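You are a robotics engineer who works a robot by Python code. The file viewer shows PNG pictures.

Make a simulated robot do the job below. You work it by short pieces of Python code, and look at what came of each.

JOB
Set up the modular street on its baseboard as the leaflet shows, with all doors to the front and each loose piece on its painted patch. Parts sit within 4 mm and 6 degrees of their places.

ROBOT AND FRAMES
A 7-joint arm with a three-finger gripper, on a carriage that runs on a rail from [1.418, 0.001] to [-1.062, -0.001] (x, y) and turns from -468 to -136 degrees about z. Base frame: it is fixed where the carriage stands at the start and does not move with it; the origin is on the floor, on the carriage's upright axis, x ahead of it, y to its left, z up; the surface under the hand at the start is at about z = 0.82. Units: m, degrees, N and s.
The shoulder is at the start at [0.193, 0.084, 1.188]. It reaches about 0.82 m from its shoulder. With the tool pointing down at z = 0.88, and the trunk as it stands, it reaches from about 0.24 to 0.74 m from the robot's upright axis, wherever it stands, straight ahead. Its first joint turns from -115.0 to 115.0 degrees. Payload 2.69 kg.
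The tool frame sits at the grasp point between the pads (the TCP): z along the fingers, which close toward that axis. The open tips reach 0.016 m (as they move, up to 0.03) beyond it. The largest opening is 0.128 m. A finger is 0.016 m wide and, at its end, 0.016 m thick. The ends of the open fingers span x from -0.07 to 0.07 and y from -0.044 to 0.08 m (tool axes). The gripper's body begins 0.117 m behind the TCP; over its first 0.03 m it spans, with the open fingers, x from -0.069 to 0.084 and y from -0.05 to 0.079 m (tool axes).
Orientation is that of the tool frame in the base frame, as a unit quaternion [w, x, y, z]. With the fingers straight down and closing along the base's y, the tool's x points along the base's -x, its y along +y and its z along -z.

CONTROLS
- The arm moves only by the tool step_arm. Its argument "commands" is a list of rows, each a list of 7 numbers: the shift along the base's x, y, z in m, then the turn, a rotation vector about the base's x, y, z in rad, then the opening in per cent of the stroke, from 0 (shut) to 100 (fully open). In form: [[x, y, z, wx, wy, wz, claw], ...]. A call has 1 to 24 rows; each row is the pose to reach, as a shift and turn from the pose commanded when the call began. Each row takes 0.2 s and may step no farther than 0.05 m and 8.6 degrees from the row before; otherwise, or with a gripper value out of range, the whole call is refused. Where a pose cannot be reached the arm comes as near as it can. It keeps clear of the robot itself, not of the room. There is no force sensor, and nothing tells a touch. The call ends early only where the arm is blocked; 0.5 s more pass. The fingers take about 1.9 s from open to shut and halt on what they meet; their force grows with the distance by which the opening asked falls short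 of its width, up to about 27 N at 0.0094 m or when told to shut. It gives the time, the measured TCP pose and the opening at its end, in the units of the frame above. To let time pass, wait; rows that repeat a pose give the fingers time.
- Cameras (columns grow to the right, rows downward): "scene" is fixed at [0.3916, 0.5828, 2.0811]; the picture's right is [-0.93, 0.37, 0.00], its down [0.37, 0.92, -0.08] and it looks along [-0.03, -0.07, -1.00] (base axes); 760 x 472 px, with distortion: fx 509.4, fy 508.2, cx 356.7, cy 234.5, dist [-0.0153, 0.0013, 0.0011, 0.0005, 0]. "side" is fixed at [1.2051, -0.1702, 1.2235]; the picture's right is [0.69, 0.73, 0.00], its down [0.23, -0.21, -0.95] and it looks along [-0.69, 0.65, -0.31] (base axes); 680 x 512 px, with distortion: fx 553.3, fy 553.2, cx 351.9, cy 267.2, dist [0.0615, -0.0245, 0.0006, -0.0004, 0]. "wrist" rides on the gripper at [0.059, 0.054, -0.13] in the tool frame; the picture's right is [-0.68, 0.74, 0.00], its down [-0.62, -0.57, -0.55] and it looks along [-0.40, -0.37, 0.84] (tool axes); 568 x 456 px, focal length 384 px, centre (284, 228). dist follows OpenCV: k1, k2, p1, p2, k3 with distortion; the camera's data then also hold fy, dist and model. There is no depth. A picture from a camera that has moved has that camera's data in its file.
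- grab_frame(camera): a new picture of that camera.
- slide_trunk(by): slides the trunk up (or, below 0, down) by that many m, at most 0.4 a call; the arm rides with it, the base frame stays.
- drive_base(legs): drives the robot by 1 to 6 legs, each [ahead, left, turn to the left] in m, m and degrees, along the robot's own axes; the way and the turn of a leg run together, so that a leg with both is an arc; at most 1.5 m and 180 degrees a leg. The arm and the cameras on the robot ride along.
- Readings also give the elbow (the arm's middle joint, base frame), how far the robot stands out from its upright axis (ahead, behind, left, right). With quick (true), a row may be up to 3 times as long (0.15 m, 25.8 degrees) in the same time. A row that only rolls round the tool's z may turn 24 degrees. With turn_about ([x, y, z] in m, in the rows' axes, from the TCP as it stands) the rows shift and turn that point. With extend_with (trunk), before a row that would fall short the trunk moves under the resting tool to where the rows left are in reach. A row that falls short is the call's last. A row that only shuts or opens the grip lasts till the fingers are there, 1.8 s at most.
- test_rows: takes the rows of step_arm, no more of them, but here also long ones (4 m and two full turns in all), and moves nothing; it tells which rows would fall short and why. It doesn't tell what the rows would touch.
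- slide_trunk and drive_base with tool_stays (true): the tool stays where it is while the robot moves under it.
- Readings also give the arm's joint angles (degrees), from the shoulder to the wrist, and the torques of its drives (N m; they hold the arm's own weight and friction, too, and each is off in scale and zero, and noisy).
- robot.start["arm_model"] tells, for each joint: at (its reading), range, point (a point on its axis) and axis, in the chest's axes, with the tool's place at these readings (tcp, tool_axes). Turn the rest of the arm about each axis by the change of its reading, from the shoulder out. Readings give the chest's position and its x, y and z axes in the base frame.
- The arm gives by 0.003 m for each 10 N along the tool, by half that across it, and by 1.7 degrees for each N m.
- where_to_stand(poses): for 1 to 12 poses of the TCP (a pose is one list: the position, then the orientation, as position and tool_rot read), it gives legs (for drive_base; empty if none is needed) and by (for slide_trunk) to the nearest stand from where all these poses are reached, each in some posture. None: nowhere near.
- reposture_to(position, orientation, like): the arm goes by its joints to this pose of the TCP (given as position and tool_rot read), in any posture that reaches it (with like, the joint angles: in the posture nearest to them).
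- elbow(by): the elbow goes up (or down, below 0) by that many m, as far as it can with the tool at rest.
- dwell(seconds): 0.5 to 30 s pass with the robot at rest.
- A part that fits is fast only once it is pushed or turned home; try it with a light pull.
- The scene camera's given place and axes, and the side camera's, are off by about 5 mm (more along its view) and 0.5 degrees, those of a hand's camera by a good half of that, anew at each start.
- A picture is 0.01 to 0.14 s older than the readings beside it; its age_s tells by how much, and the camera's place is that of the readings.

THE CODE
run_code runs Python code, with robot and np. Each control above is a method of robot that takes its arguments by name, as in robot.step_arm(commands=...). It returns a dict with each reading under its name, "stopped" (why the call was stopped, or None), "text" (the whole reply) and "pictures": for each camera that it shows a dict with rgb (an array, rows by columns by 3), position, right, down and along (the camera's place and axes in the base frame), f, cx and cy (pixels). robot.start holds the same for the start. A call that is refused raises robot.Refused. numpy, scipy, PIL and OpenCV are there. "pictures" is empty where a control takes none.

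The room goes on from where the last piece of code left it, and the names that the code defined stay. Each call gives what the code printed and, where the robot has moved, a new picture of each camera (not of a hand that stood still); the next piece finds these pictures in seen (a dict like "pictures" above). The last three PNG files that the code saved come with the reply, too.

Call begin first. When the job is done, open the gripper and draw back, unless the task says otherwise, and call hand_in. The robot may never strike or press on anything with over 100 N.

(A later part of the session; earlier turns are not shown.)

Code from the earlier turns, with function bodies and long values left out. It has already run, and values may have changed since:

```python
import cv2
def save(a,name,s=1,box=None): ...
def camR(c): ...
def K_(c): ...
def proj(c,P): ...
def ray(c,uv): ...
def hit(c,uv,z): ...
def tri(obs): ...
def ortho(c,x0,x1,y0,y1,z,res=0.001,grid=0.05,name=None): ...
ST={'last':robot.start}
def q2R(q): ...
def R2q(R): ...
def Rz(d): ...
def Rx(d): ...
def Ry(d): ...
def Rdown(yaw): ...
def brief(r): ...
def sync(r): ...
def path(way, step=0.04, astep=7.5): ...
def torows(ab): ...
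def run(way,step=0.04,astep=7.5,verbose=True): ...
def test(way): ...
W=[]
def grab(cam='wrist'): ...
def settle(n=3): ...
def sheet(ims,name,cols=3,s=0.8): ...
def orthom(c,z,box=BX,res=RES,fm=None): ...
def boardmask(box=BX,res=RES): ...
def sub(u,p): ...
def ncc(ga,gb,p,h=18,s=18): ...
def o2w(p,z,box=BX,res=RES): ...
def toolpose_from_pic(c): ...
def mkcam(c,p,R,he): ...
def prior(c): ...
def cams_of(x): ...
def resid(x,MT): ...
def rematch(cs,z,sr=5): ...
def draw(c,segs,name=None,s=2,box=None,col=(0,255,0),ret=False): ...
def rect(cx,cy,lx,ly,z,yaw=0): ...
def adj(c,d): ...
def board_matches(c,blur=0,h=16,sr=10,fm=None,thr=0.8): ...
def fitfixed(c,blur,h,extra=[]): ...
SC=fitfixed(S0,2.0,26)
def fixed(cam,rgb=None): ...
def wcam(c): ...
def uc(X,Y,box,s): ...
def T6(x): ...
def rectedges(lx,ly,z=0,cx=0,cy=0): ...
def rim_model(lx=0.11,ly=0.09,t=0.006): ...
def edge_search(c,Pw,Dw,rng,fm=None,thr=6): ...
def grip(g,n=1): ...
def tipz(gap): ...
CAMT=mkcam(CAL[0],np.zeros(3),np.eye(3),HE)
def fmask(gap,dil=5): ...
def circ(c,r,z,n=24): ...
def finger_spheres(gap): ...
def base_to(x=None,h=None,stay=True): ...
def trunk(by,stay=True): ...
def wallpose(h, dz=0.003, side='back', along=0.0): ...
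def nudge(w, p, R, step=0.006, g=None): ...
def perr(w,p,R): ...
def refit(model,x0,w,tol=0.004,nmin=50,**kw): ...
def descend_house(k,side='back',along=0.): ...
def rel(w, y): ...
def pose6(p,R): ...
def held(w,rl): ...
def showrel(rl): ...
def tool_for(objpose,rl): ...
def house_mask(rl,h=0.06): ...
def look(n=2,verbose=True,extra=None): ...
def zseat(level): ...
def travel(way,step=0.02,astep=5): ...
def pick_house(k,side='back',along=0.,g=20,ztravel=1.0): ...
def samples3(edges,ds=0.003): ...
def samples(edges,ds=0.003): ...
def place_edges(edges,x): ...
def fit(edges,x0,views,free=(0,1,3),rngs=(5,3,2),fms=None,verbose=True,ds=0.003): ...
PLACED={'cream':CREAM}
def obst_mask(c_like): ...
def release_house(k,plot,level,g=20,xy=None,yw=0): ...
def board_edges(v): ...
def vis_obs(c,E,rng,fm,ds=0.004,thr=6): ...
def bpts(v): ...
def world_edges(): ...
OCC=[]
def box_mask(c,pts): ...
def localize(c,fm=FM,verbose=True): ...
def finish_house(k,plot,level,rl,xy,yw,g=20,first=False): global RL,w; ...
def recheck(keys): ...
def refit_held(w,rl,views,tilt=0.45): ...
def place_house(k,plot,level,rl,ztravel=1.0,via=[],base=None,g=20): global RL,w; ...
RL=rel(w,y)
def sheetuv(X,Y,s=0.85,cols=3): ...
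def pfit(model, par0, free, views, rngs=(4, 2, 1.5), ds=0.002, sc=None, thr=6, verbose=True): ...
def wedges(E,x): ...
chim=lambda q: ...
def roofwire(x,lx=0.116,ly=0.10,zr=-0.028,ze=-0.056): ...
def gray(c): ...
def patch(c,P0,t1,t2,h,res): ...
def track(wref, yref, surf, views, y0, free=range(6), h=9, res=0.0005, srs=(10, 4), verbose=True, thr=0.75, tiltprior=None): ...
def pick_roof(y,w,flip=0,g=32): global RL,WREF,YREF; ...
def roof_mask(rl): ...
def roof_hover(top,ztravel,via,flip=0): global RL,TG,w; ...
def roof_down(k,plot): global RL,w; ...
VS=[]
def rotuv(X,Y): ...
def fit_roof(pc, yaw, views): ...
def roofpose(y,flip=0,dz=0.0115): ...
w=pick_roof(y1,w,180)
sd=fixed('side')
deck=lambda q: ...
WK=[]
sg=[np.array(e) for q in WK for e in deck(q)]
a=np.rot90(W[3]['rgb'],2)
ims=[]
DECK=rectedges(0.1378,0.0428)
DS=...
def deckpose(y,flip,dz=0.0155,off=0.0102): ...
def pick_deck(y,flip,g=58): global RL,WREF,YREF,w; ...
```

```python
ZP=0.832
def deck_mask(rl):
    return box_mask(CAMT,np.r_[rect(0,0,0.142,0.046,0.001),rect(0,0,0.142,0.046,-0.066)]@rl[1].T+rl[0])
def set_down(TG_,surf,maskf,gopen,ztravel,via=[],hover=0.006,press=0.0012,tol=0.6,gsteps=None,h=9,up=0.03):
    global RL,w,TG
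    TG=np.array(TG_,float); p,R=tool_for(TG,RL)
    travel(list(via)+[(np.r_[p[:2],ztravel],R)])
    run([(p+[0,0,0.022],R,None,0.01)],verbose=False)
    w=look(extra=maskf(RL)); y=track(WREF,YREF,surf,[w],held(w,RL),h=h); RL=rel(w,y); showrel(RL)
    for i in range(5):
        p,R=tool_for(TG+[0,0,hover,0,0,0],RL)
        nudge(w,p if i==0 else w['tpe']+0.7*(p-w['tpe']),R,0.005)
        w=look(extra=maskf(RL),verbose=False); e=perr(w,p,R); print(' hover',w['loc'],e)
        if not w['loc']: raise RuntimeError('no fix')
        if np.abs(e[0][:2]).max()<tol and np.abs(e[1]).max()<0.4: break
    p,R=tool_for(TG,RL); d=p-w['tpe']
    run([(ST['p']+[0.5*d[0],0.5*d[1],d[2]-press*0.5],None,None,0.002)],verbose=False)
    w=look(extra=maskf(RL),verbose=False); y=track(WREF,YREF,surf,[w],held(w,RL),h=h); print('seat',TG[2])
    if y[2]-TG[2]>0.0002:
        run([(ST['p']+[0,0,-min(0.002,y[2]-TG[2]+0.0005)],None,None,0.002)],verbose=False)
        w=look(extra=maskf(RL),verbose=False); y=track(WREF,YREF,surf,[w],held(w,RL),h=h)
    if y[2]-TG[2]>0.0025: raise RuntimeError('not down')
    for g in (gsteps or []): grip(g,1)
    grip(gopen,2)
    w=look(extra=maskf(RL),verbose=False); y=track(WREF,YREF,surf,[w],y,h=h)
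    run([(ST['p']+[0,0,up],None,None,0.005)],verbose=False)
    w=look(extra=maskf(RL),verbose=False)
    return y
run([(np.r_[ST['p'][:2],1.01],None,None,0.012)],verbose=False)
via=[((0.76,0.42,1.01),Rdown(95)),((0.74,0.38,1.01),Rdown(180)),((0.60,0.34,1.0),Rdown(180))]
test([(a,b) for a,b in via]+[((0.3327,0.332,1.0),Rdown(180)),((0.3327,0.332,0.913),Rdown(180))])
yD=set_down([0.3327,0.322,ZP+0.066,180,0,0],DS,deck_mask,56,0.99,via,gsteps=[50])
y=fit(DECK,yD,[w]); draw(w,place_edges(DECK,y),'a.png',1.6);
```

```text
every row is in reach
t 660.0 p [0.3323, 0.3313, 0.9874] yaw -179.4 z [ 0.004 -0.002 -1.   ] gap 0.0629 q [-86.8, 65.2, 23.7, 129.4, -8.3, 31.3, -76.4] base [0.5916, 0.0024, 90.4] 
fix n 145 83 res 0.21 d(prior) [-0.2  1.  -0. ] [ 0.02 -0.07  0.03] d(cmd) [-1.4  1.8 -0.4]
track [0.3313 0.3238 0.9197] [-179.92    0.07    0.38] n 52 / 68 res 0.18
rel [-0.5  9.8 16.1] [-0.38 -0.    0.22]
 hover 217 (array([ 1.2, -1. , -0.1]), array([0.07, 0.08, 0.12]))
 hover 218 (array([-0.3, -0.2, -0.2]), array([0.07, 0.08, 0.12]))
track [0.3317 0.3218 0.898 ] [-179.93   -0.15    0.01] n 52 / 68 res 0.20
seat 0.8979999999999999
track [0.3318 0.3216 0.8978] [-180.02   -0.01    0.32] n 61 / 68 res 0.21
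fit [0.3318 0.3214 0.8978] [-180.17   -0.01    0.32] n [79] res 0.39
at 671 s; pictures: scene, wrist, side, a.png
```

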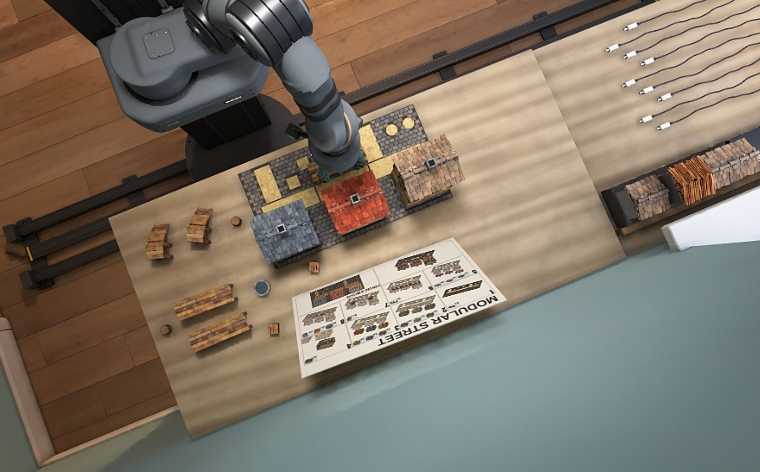

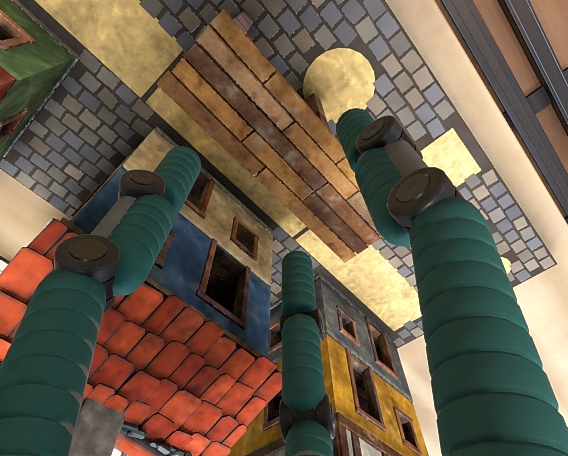

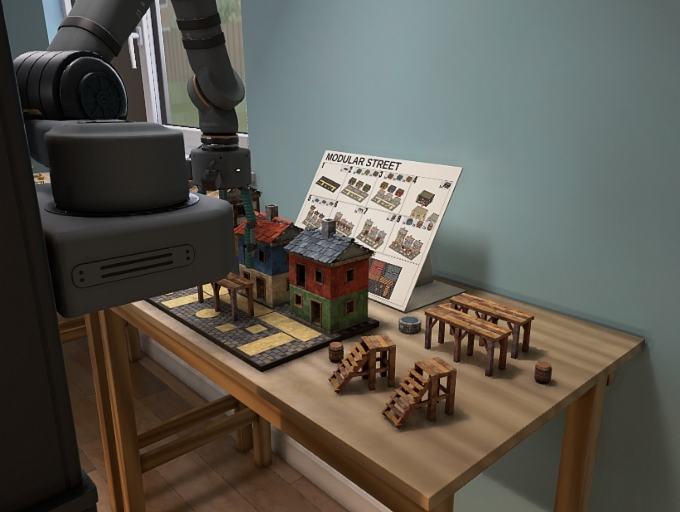

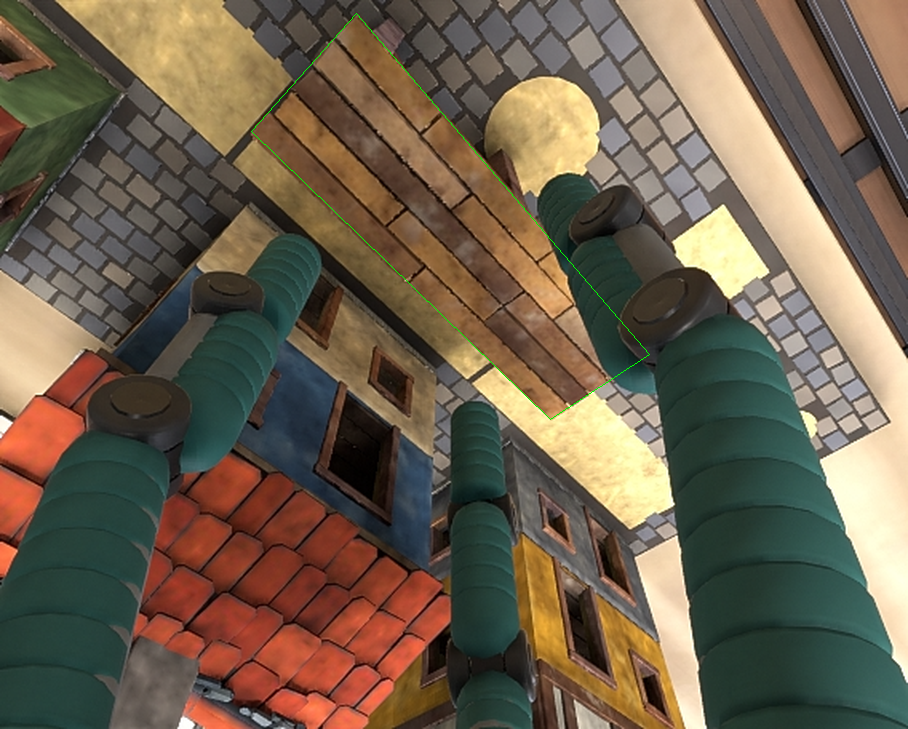

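```python
GP=70; Rp=GP*0.00128/2+0.008; FRONT=Rp/2+0.008; print(FRONT,tipz(GP*0.00128))
def deck_occ(y): return np.r_[rect(y[0],y[1],0.142,0.046,0.899,y[3]),rect(y[0],y[1],0.142,0.046,ZP,y[3])]
def look_deck(y,free=range(6)):
    OCC.append(deck_occ(y))
    try: w=look(verbose=False)
    finally: OCC.pop()
    y1=track(WREF,YREF,DS,[w],y,free=free,srs=(12,4),thr=0.7)
    return w,y1
def push_start(y):
    global w
    zt=0.898-0.016+tipz(GP*0.00128)
    p=np.array([y[0],y[1]-0.0214-FRONT-0.006,zt])
    run([(np.r_[ST['p'][:2],0.95],None,None,0.008),(np.r_[p[:2],0.95],Rdown(180),None,0.012)],verbose=False); grip(GP,1)
    w,y=look_deck(y,(0,1,3)); nudge(w,p+[0,0,0.02],Rdown(180),0.006)
    w,y=look_deck(y,(0,1,3)); nudge(w,p,Rdown(180),0.005)
    w,y=look_deck(y); print('tool',np.round(w['tpe'],4),'slack',y[1]-0.0214-FRONT-w['tpe'][1])
    return y
y=push_start(y)
sl=y[1]-0.0214-FRONT-w['tpe'][1]
run([(ST['p']+[0,sl+0.005,0],None,None,0.002)],verbose=False)
y[1]+=0.005
w,y=look_deck(y); print('tool',np.round(w['tpe'],4),'slack',y[1]-0.0214-FRONT-w['tpe'][1])
draw(w,place_edges(DECK,y),'a.png',1.6)
sd=fixed('side'); save(sd,'b.png',6,(160,230,300,340))
```

```text
0.0344 0.02618277721582858
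track [0.3319 0.3217 0.8978] [-180.15   -0.01    0.32] n 38 / 68 res 0.16
track [0.3319 0.3218 0.8978] [-180.02   -0.01    0.32] n 36 / 68 res 0.19
track [0.3318 0.322  0.8976] [-179.98    0.31    0.04] n 37 / 68 res 0.12
tool [0.332  0.259  0.9083] slack 0.007260560902944024
track [0.3318 0.33   0.8996] [-180.32    6.68   -0.17] n 37 / 68 res 0.12
tool [0.3321 0.2729 0.9077] slack 0.0013542607185252353
at 681 s; pictures: scene, wrist, side, a.png, b.png
```

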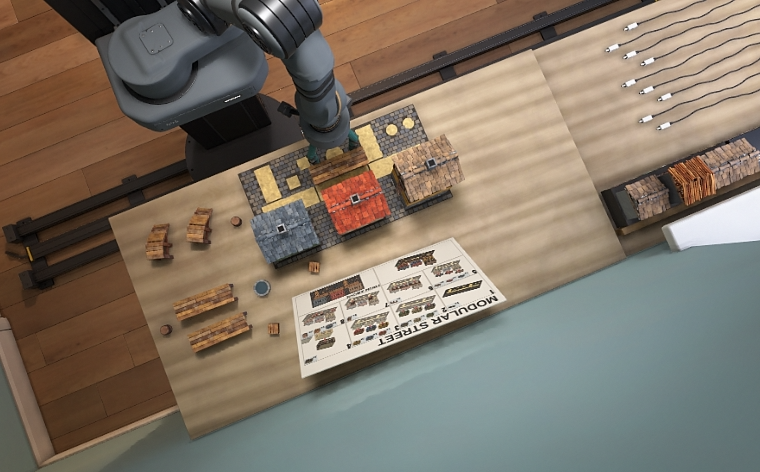

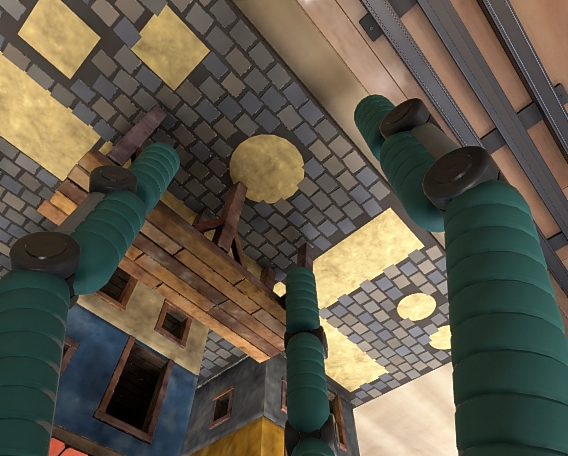

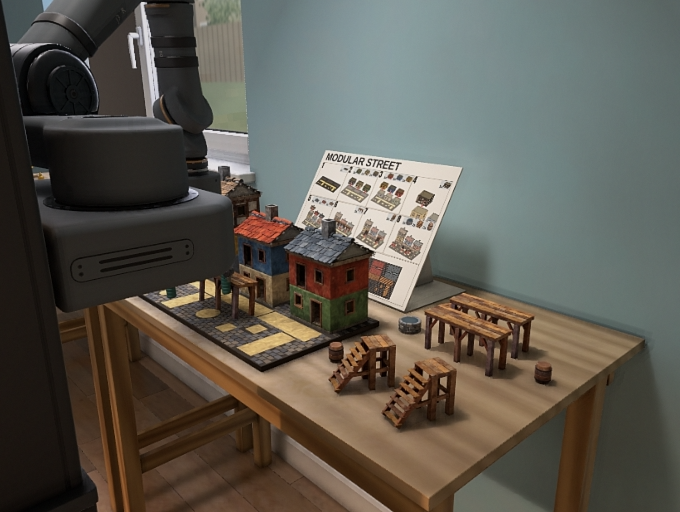

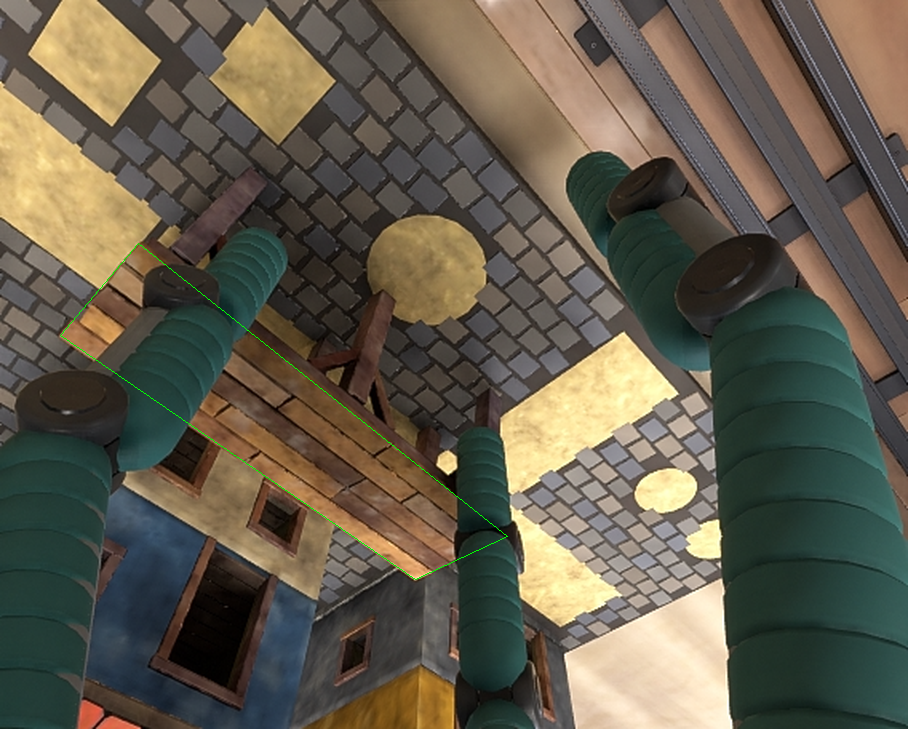

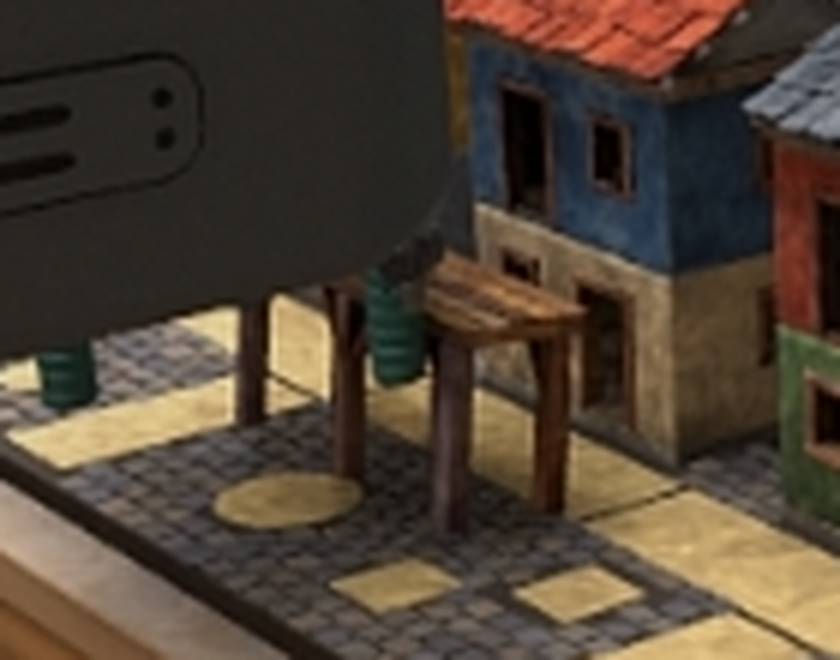

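```python
run([(ST['p']+[0,-0.010,0],None,None,0.001),(ST['p']+[0,-0.025,0],None,None,0.004)],verbose=False)
w,y=look_deck(np.r_[0.3318,0.322,0.8977,-180,0,0])
def legs(q,c):  # q: xleg, half width, y front, y depth ; world axes about the centre c
    E=[]
    for xc in (-q[0],0,q[0]):
        for sx,yy,n in [(-1,q[2],(0,-1,0)),(1,q[2],(0,-1,0)),(1,q[2]+q[3],(1,0,0))]:
            E.append((np.array([c[0]+xc+sx*q[1],c[1]+yy,ZP+0.002]),np.array([c[0]+xc+sx*q[1],c[1]+yy,ZP+0.036]),n))
        E.append((np.array([c[0]+xc-q[1],c[1]+q[2],ZP]),np.array([c[0]+xc+q[1],c[1]+q[2],ZP])))
    return E
sd=fixed('side')
q=pfit(lambda q:legs(q,y),[0.060,0.004,-0.020,0.008],range(4),[w],rngs=(5,3,2))
draw(w,[np.array(e[:2]) for e in legs(q,y)]+place_edges(DECK,y),'a.png',3.5,(20,90,340,380));
```

```text
track [0.3319 0.3225 0.8978] [-180.64    0.28    0.09] n 36 / 68 res 0.14
pfit [ 0.0597  0.0036 -0.0212  0.0076] n [121] res 0.28
at 685 s; pictures: scene, wrist, side, a.png
```

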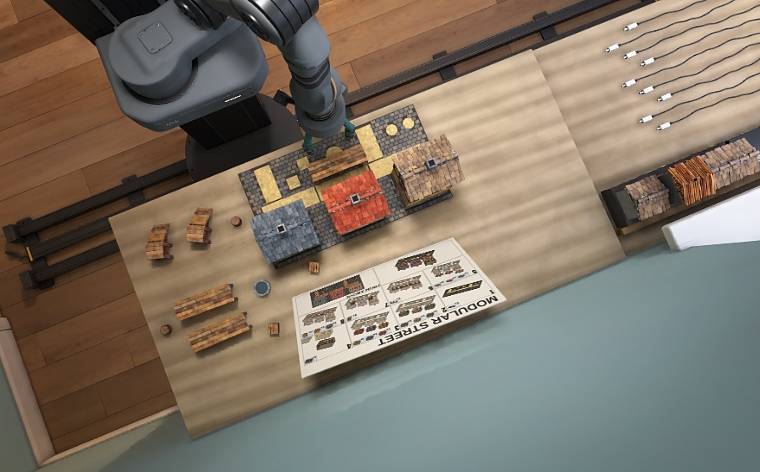

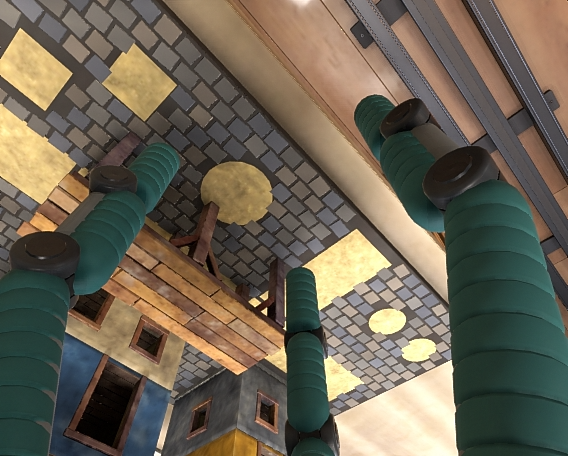

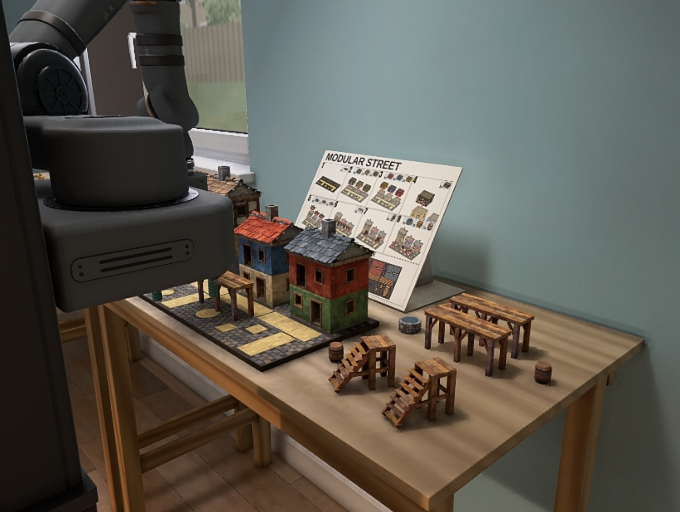

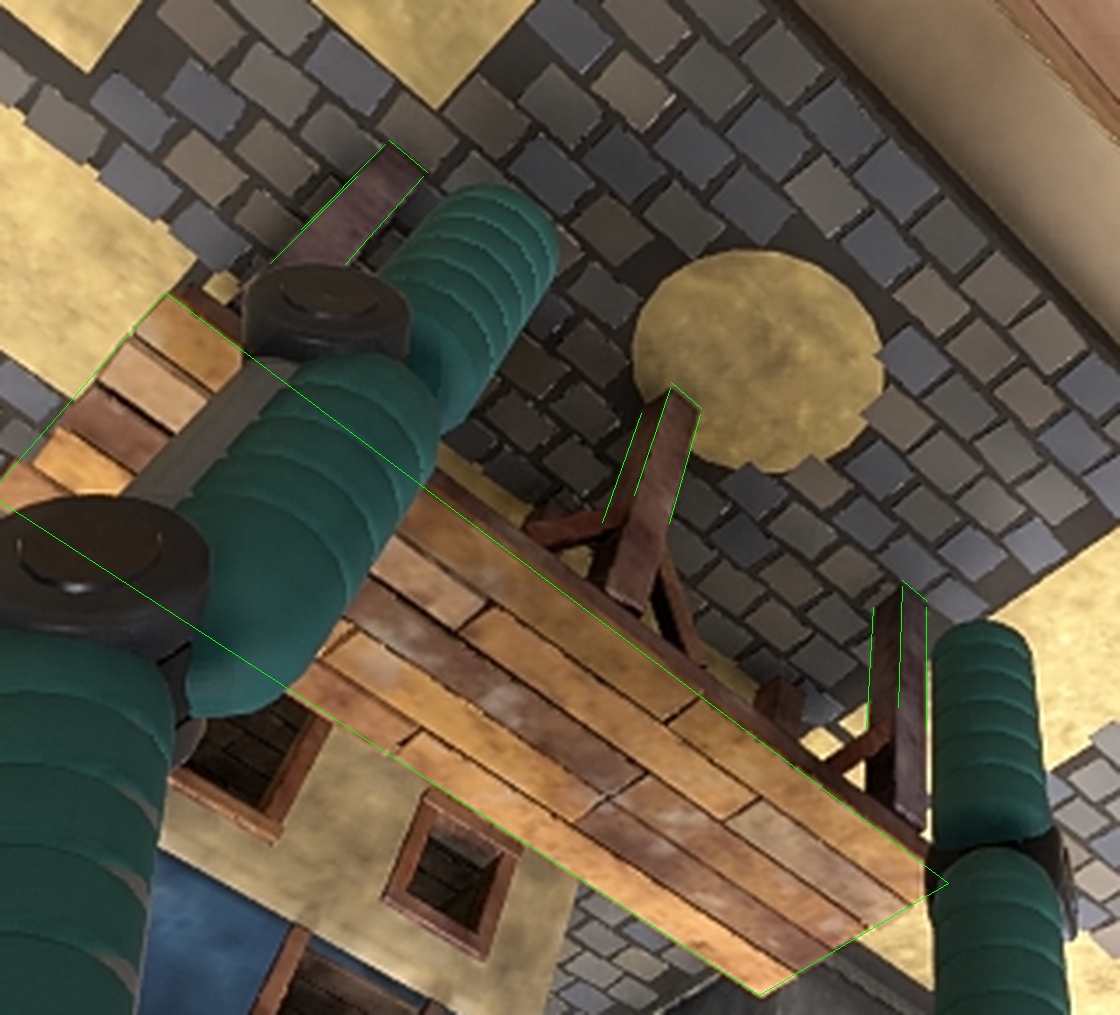

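```python
GP=95.8; gp=GP*0.00128; Rp=gp/2+0.008
RPUSH=Rx(11)@Rdown(180)
PT=np.array([0,-Rp/2-0.008,tipz(gp)-0.003])   # pushing point between the two tips
ZPUSH=0.8565
def tipsz(p,R): return [np.round(p+R@[Rp*np.cos(np.radians(a)),Rp*np.sin(np.radians(a)),tipz(gp)],4) for a in (90,210,330)]
def pushpose(x,yf): return np.array([x,yf,ZPUSH])-RPUSH@PT
p=pushpose(y[0],y[1]-0.021-0.008); print(p,tipsz(p,RPUSH),tipsz(pushpose(y[0],0.3402),RPUSH))
base_to(0.68)
test([(p+[0,-0.005,0.05],RPUSH),(p,RPUSH),(pushpose(y[0],0.3402),RPUSH)])
run([(p+[0,-0.008,0.05],RPUSH,None,0.01)],astep=4); grip(GP,1)
w,y=look_deck(y); nudge(w,p+[0,-0.003,0.015],RPUSH,0.006)
w,y=look_deck(y); p=pushpose(y[0],y[1]-0.021-0.006); nudge(w,p,RPUSH,0.004)
def pstate():
    pt=w['tpe']+w['tRe']@PT; yf=y[1]-0.021-(y[2]-ZPUSH)*np.sin(np.radians(y[4]))*(-np.cos(np.radians(y[3]))); print('point',np.round(pt,4),'slack %.1f'%((yf-pt[1])*1e3),'dx %.1f'%((pt[0]-y[0])*1e3)); return pt,yf
w,y=look_deck(y); pt,yf=pstate()
run([(ST['p']+[y[0]-pt[0],yf-pt[1]+0.004,0],None,None,0.002)],verbose=False)
y[1]+=0.004
w,y=look_deck(y); pstate()
draw(w,place_edges(DECK,y),'a.png',1.6);
```

```text
[0.33192527 0.24876159 0.86300538] [array([0.3319, 0.1841, 0.8322]), array([0.2719, 0.2862, 0.852 ]), array([0.392 , 0.2862, 0.852 ])] [array([0.3319, 0.2309, 0.8322]), array([0.2719, 0.3329, 0.852 ]), array([0.392 , 0.3329, 0.852 ])]
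t 687.5 p [0.3305, 0.2481, 0.9077] yaw 179.9 z [ 0.002  0.008 -1.   ] gap 0.0898 q [-105.2, 64.1, 41.6, 125.8, -5.0, 14.2, -50.7] base [0.6782, -0.0036, 90.0] 
would fall short: row 2 (row 2: the arm would meet the robot's body; short by 0.028 m and 0.0 degrees; another posture of the arm reaches the last pose; with extend_with the robot looks for a place from which the rows are in reach)
t 691.4 p [0.3315, 0.2409, 0.9145] yaw 179.9 z [-0.006  0.187 -0.982] gap 0.0898 q [-109.0, 61.2, 39.3, 134.8, -104.0, 9.1, 57.0] base [0.6784, -0.0036, 90.0] 
track [0.3318 0.3226 0.8979] [-180.84    0.3     0.21] n 51 / 68 res 0.12
track [0.3318 0.3227 0.8979] [-180.75    0.27    0.1 ] n 49 / 68 res 0.15
track [0.3318 0.3229 0.8978] [-180.62    0.25    0.03] n 45 / 68 res 0.11
point [0.3316 0.2959 0.8558] slack 5.8 dx -0.1
track [0.3317 0.3277 0.8978] [-180.28    0.14   -0.07] n 50 / 68 res 0.15
point [0.3322 0.3058 0.8558] slack 0.9 dx 0.5
at 699 s; pictures: scene, wrist, side, a.png
```

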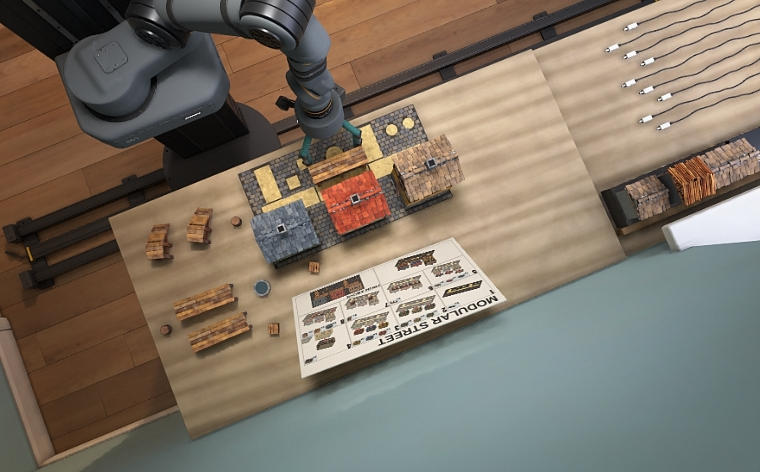

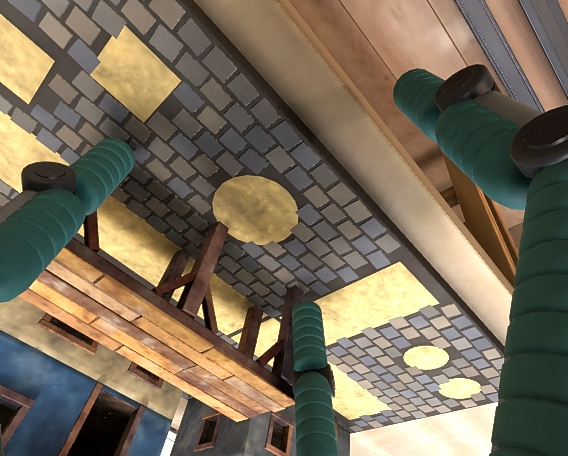

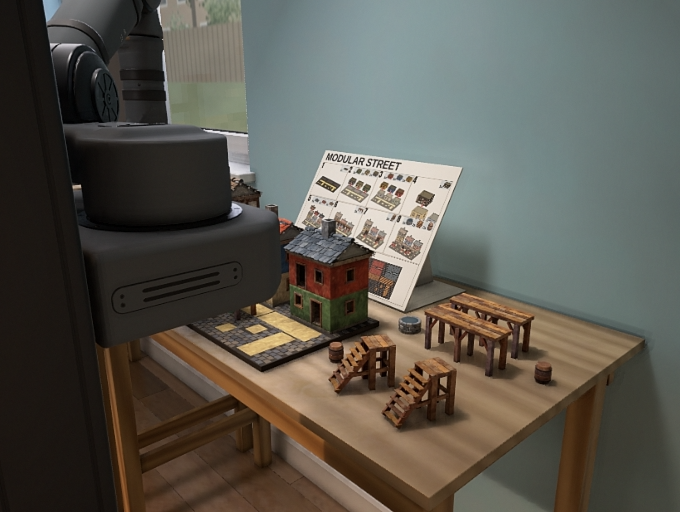

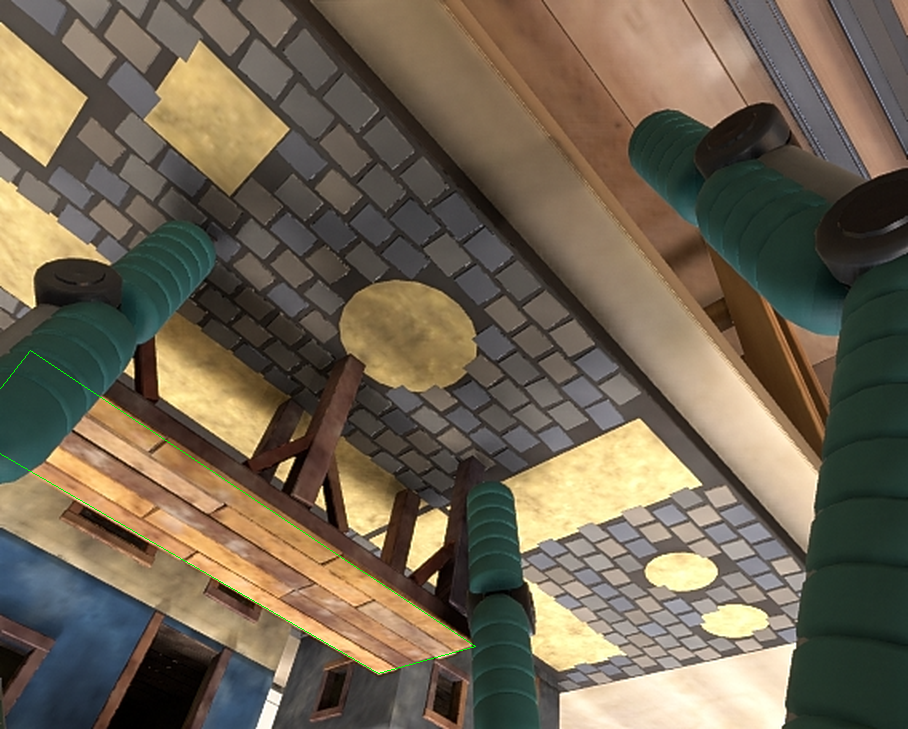

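```python
def push_to(tx,ty):
    global w,y
    for i in range(10):
        rem=ty-y[1]
        if rem<0.0009: break
        st=min(0.009,rem-0.002) if rem>0.004 else rem-0.0003
        pt=w['tpe']+w['tRe']@PT
        dx=np.clip(tx-y[0],-0.25*st,0.25*st)
        off=pt[0]+dx-y[0]-dx
        if abs(off)>0.002: dx-=np.sign(off)*(abs(off)-0.002)
        sl=max(0,(y[1]-0.0219)-pt[1])
        dyaw=-np.clip((y[3]+90)%180-90,-0.6,0.6)*0.5
        run([(ST['p']+[dx,st+sl,0.6*(ZPUSH-pt[2])],Rz(dyaw)@ST['R'],None,0.0015)],verbose=False)
        y=y+[dx,st,0,0,0,0]
        w,y=look_deck(y); pstate()
        if abs(y[4])>3: raise RuntimeError('leaning')
r=test([(ST['p']+[0,0.034,0],ST['R'])])
assert 'every row' in r['text']
push_to(0.3327,0.3612)
run([(ST['p']+[0,-0.012,0.002],None,None,0.002),(ST['p']+[0,-0.02,0.07],None,None,0.008)])
w,y=look_deck(y); PLACED['walk_mid']=y.copy()
draw(w,place_edges(DECK,y),'a.png',1.6);
```

```text
every row is in reach
track [0.3319 0.337  0.8978] [-180.28    0.12   -0.05] n 48 / 68 res 0.13
point [0.333  0.3151 0.8559] slack 0.9 dx 1.1
track [0.3325 0.3451 0.898 ] [-180.48    0.23    0.07] n 47 / 68 res 0.13
point [0.3341 0.3235 0.8572] slack 0.4 dx 1.6
track [0.332  0.3537 0.8979] [-179.94    0.24    0.03] n 47 / 68 res 0.16
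point [0.3339 0.3321 0.8565] slack 0.4 dx 1.9
track [0.332  0.3602 0.8979] [-179.85    0.22   -0.04] n 49 / 68 res 0.17
point [0.3342 0.3385 0.8567] slack 0.5 dx 2.2
track [0.332 0.36  0.898] [-179.89    0.22   -0.01] n 46 / 68 res 0.18
point [0.3342 0.3384 0.8567] slack 0.4 dx 2.1
track [0.3321 0.3614 0.898 ] [-179.86    0.24   -0.06] n 47 / 68 res 0.16
point [0.3348 0.3397 0.8558] slack 0.5 dx 2.7
t 713.1 p [0.3349, 0.2755, 0.9332] yaw -179.8 z [-0.     0.191 -0.982] gap 0.1229 q [-78.9, 23.7, 32.1, 144.0, -107.1, 10.7, 66.8] base [0.6784, -0.0036, 90.0] 
track [0.3321 0.3615 0.8976] [-179.88    0.25   -0.04] n 52 / 68 res 0.11
at 714 s; pictures: scene, wrist, side, a.png
```

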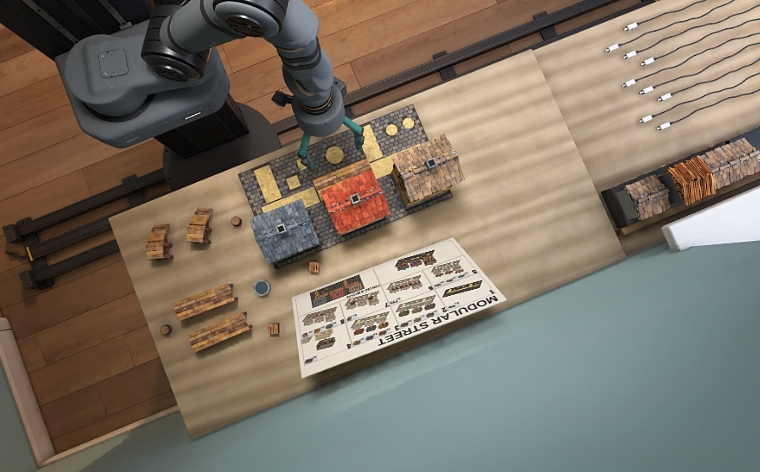

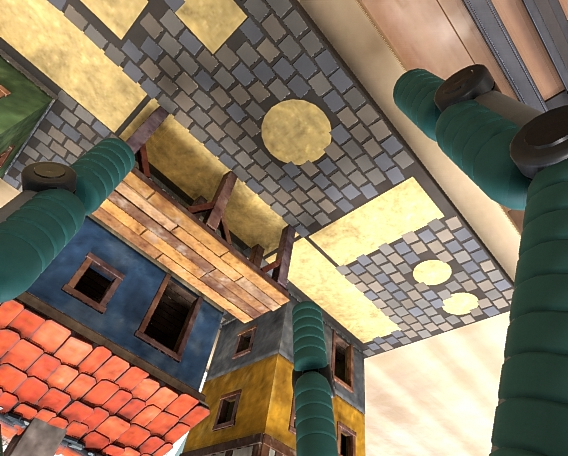

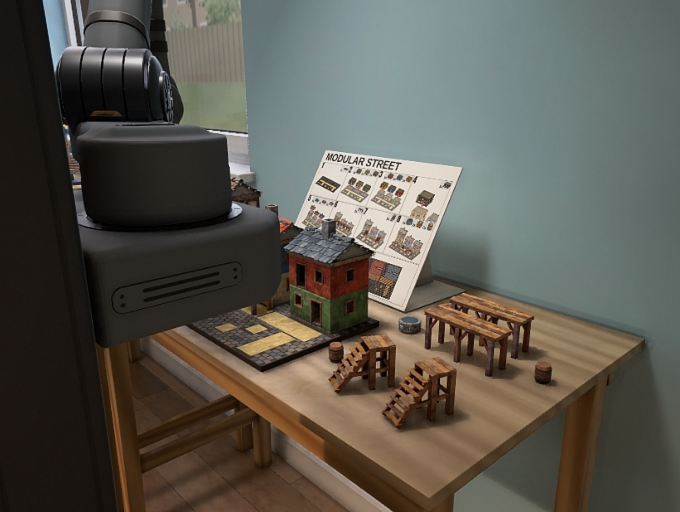

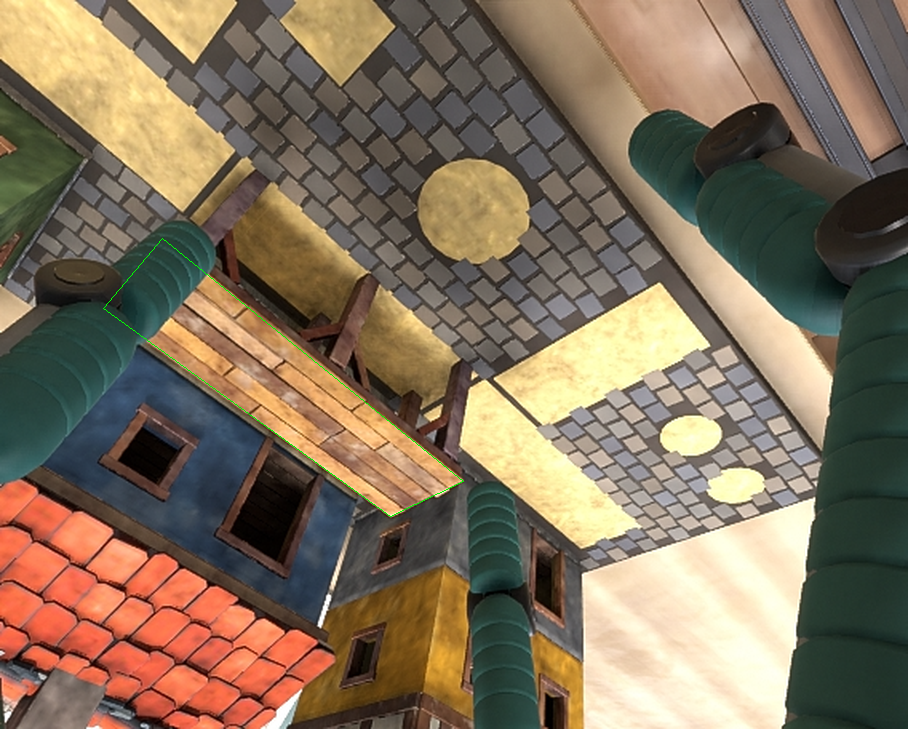

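```python
OCC.append(deck_occ(PLACED['walk_mid']))
way=[((0.335,0.285,1.0),RPUSH),((0.335,0.29,1.02),Rdown(180)),((0.55,0.33,1.05),Rdown(180)),((0.70,0.44,1.03),Rdown(179))]
r=test(way); assert 'every row' in r['text']
travel(way[:2],step=0.012,astep=3); grip(58,1)
travel([((0.45,0.31,1.03),Rdown(180))])
base_to(0.56)
travel([((0.62,0.36,1.03),Rdown(180)),((0.74,0.48,1.01),Rdown(179))])
pick_deck(WK[1],180)
```

```text
every row is in reach
t 715.9 p [0.3365, 0.29, 1.0193] yaw 179.9 z [-0.002  0.002 -1.   ] gap 0.1229 q [-52.1, -6.7, 15.2, 134.8, -9.0, 34.6, -39.6] base [0.6783, -0.0036, 90.0] 
t 718.9 p [0.4502, 0.3083, 1.0295] yaw 179.9 z [ 0. -0. -1.] gap 0.0739 q [-21.5, -37.6, 5.0, 147.2, -8.1, 32.2, -38.8] base [0.6783, -0.0036, 90.0] 
t 721.8 p [0.4498, 0.3091, 1.0293] yaw -179.9 z [ 0.  0. -1.] gap 0.0739 q [21.3, -79.9, 4.5, 147.9, -8.1, 32.0, -39.3] base [0.5614, -0.0046, 90.2] 
t 725.9 p [0.7399, 0.4779, 1.012] yaw 179.1 z [-0.006 -0.004 -1.   ] gap 0.0739 q [63.6, -56.8, 29.6, 109.4, -11.9, 47.9, -108.6] base [0.5616, -0.0046, 90.2] 
t 727.0 p [0.7442, 0.5153, 0.9915] yaw 178.2 z [-0.006  0.    -1.   ] gap 0.0739 q [60.3, -52.7, 36.3, 102.2, -12.2, 48.2, -108.3] base [0.5616, -0.0046, 90.2] 
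fit [0.7424 0.5055 0.886 ] [-2.27  0.    0.  ] n [76] res 0.35
fit [0.742  0.5058 0.886 ] [-2.16  0.    0.  ] n [80] res 0.53
err (array([ 0.2, -1. ,  0.5]), array([-0.04, -0.08, -0.1 ]))
fit [0.7431 0.5054 0.886 ] [-2.15  0.    0.  ] n [77] res 0.28
err (array([-0.6,  0.5, -0.6]), array([-0.04, -0.03, -0.03]))
fit [0.7435 0.5054 0.886 ] [-2.26  0.    0.  ] n [65] res 0.32
err (array([-0.5, -0.5, -0. ]), array([-0.03, -0.04,  0.05]))
gap 0.0628
track [0.7433 0.5054 0.886 ] [-2.56 -0.38 -0.02] n 52 / 69 res 0.07
rel [ 0.3  9.7 15.6] [179.65  -0.35   0.07]
track [0.7429 0.5064 0.9001] [-2.53 -0.21  0.03] n 52 / 69 res 0.07
rel [ 0.3  9.7 15.6] [179.66  -0.21   0.05]
gap 0.0628
at 738 s; pictures: scene, wrist, side, a.png
```

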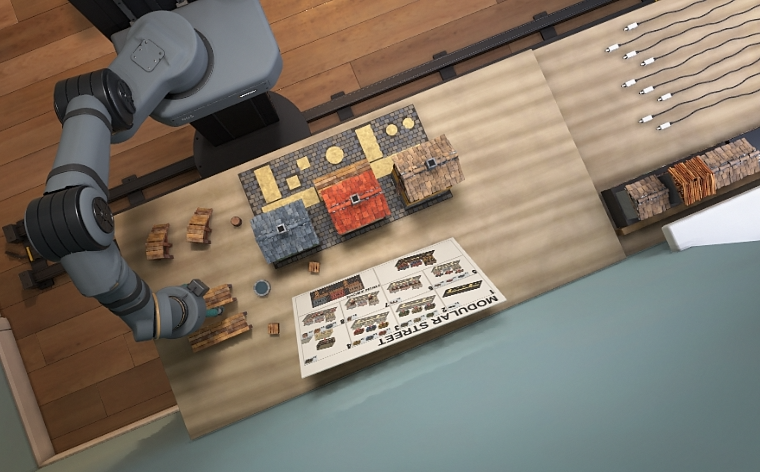

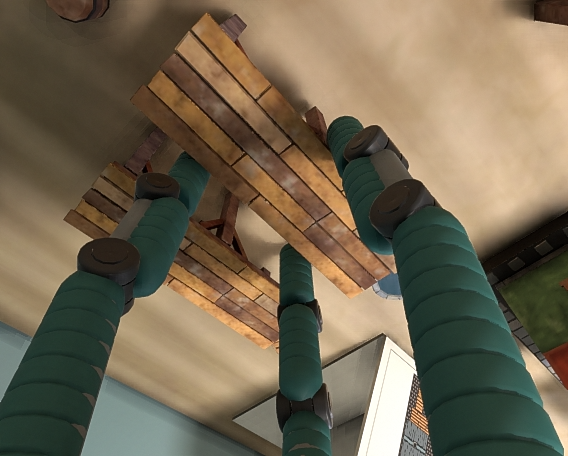

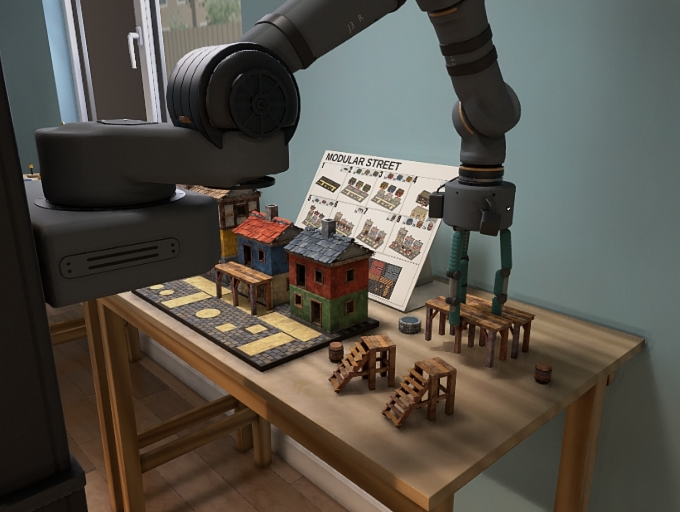

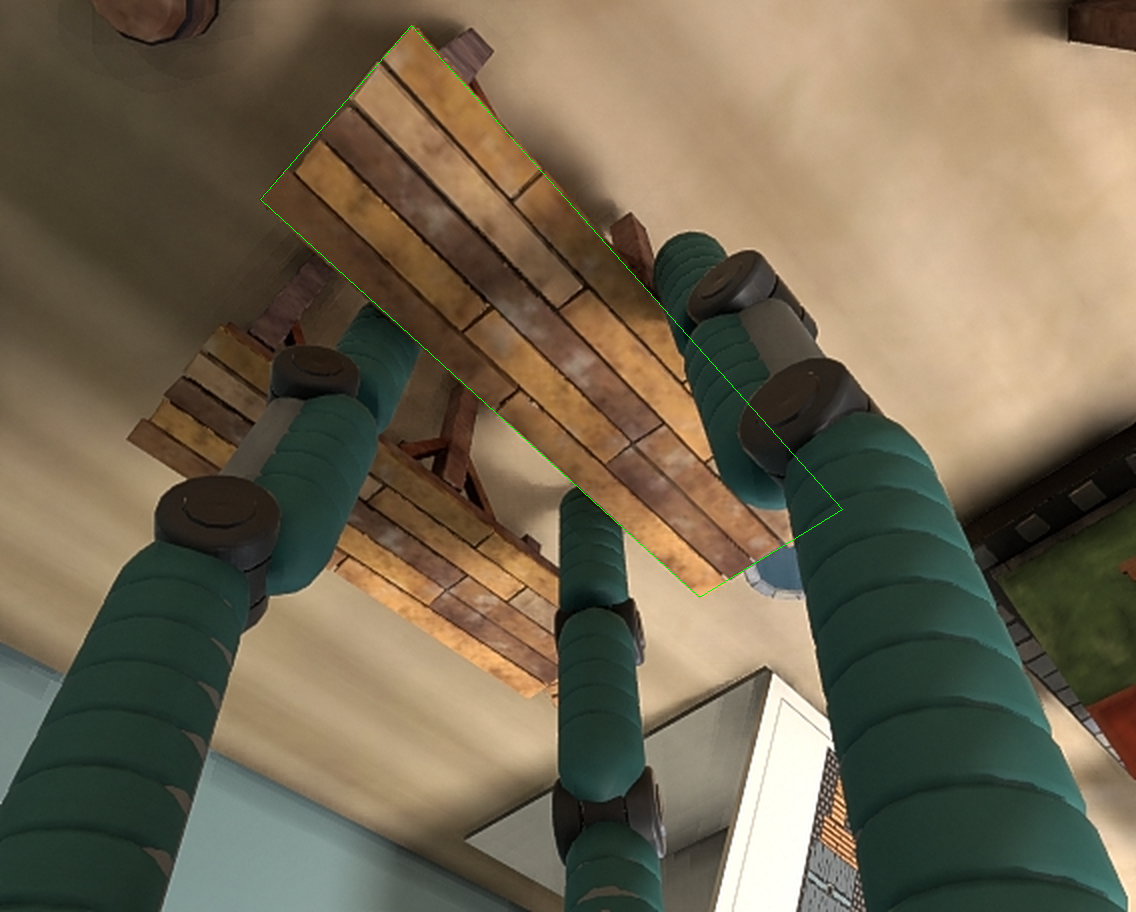

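```python
run([(np.r_[ST['p'][:2],1.01],None,None,0.012)],verbose=False)
travel([((0.70,0.49,1.08),Rdown(180))])
base_to(0.66,115)
via=[((0.66,0.47,1.135),Rdown(180)),((0.45,0.42,1.135),Rdown(180)),((0.36,0.31,1.12),Rdown(180)),((0.30,0.31,1.02),Rdown(180))]
p=pushpose(0.1908,0.306-0.021-0.008)
r=test(via+[((0.1908,0.316,1.0),Rdown(180)),((0.1908,0.316,0.913),Rdown(180)),((0.1908,0.316,0.95),Rdown(180)),(p+[0,-0.008,0.06],RPUSH),(p,RPUSH),(pushpose(0.1908,0.3402),RPUSH)])
assert 'every row' in r['text']
yD=set_down([0.1908,0.306,ZP+0.066,0,0,0],DS,deck_mask,56,1.0,via,gsteps=[50],tol=0.5)
y=yD.copy(); w,y=look_deck(y); draw(w,place_edges(DECK,y),'a.png',1.6);
```

```text
t 741.6 p [0.6996, 0.4889, 1.0811] yaw 179.9 z [-0.    -0.004 -1.   ] gap 0.0628 q [55.3, -53.5, 19.9, 106.3, -17.1, 63.2, -108.5] base [0.5616, -0.0046, 90.2] 
t 747.7 p [0.7015, 0.4906, 1.0817] yaw 179.8 z [-0.    -0.004 -1.   ] gap 0.0628 q [67.3, -49.6, 17.0, 111.2, -16.5, 60.8, -98.8] base [0.663, 0.0006, 114.7] 
every row is in reach
t 755.7 p [0.1885, 0.3157, 0.9985] yaw -179.8 z [ 0.002  0.002 -1.   ] gap 0.0628 q [8.5, -58.3, 41.6, 88.9, -15.5, 58.0, -30.9] base [0.663, 0.0006, 114.7] 
fix n 80 48 res 0.24 d(prior) [-0.3  0.   0.3] [-0.04 -0.04 -0.07] d(cmd) [-1.   0.7 -0.8]
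track [0.1898 0.3068 0.919 ] [-0.11  0.21  0.18] n 49 / 69 res 0.14
rel [ 0.3  9.6 15.8] [179.71   0.16   0.23]
 hover 123 (array([ 0.2, -0.9, -0.3]), array([0.22, 0.  , 0.32]))
 hover 124 (array([ 0.2, -0.8, -0.3]), array([ 0.2 , -0.02, -0.18]))
 hover 125 (array([-0.3,  0.5, -0.4]), array([ 0.21, -0.01, -0.17]))
 hover 125 (array([-0.7, -0.2, -0.4]), array([-0.43, -0.24,  0.31]))
 hover 124 (array([0.8, 0. , 0.6]), array([ 0.24,  0.07, -0.19]))
track [0.1911 0.3063 0.8977] [-0.19  0.2   0.01] n 49 / 69 res 0.13
seat 0.8979999999999999
track [0.1913 0.306  0.8978] [-0.22  0.1   0.08] n 61 / 69 res 0.12
track [0.1912 0.3061 0.8973] [-0.23 -0.15  0.12] n 60 / 69 res 0.12
at 770 s; pictures: scene, wrist, side, a.png
```

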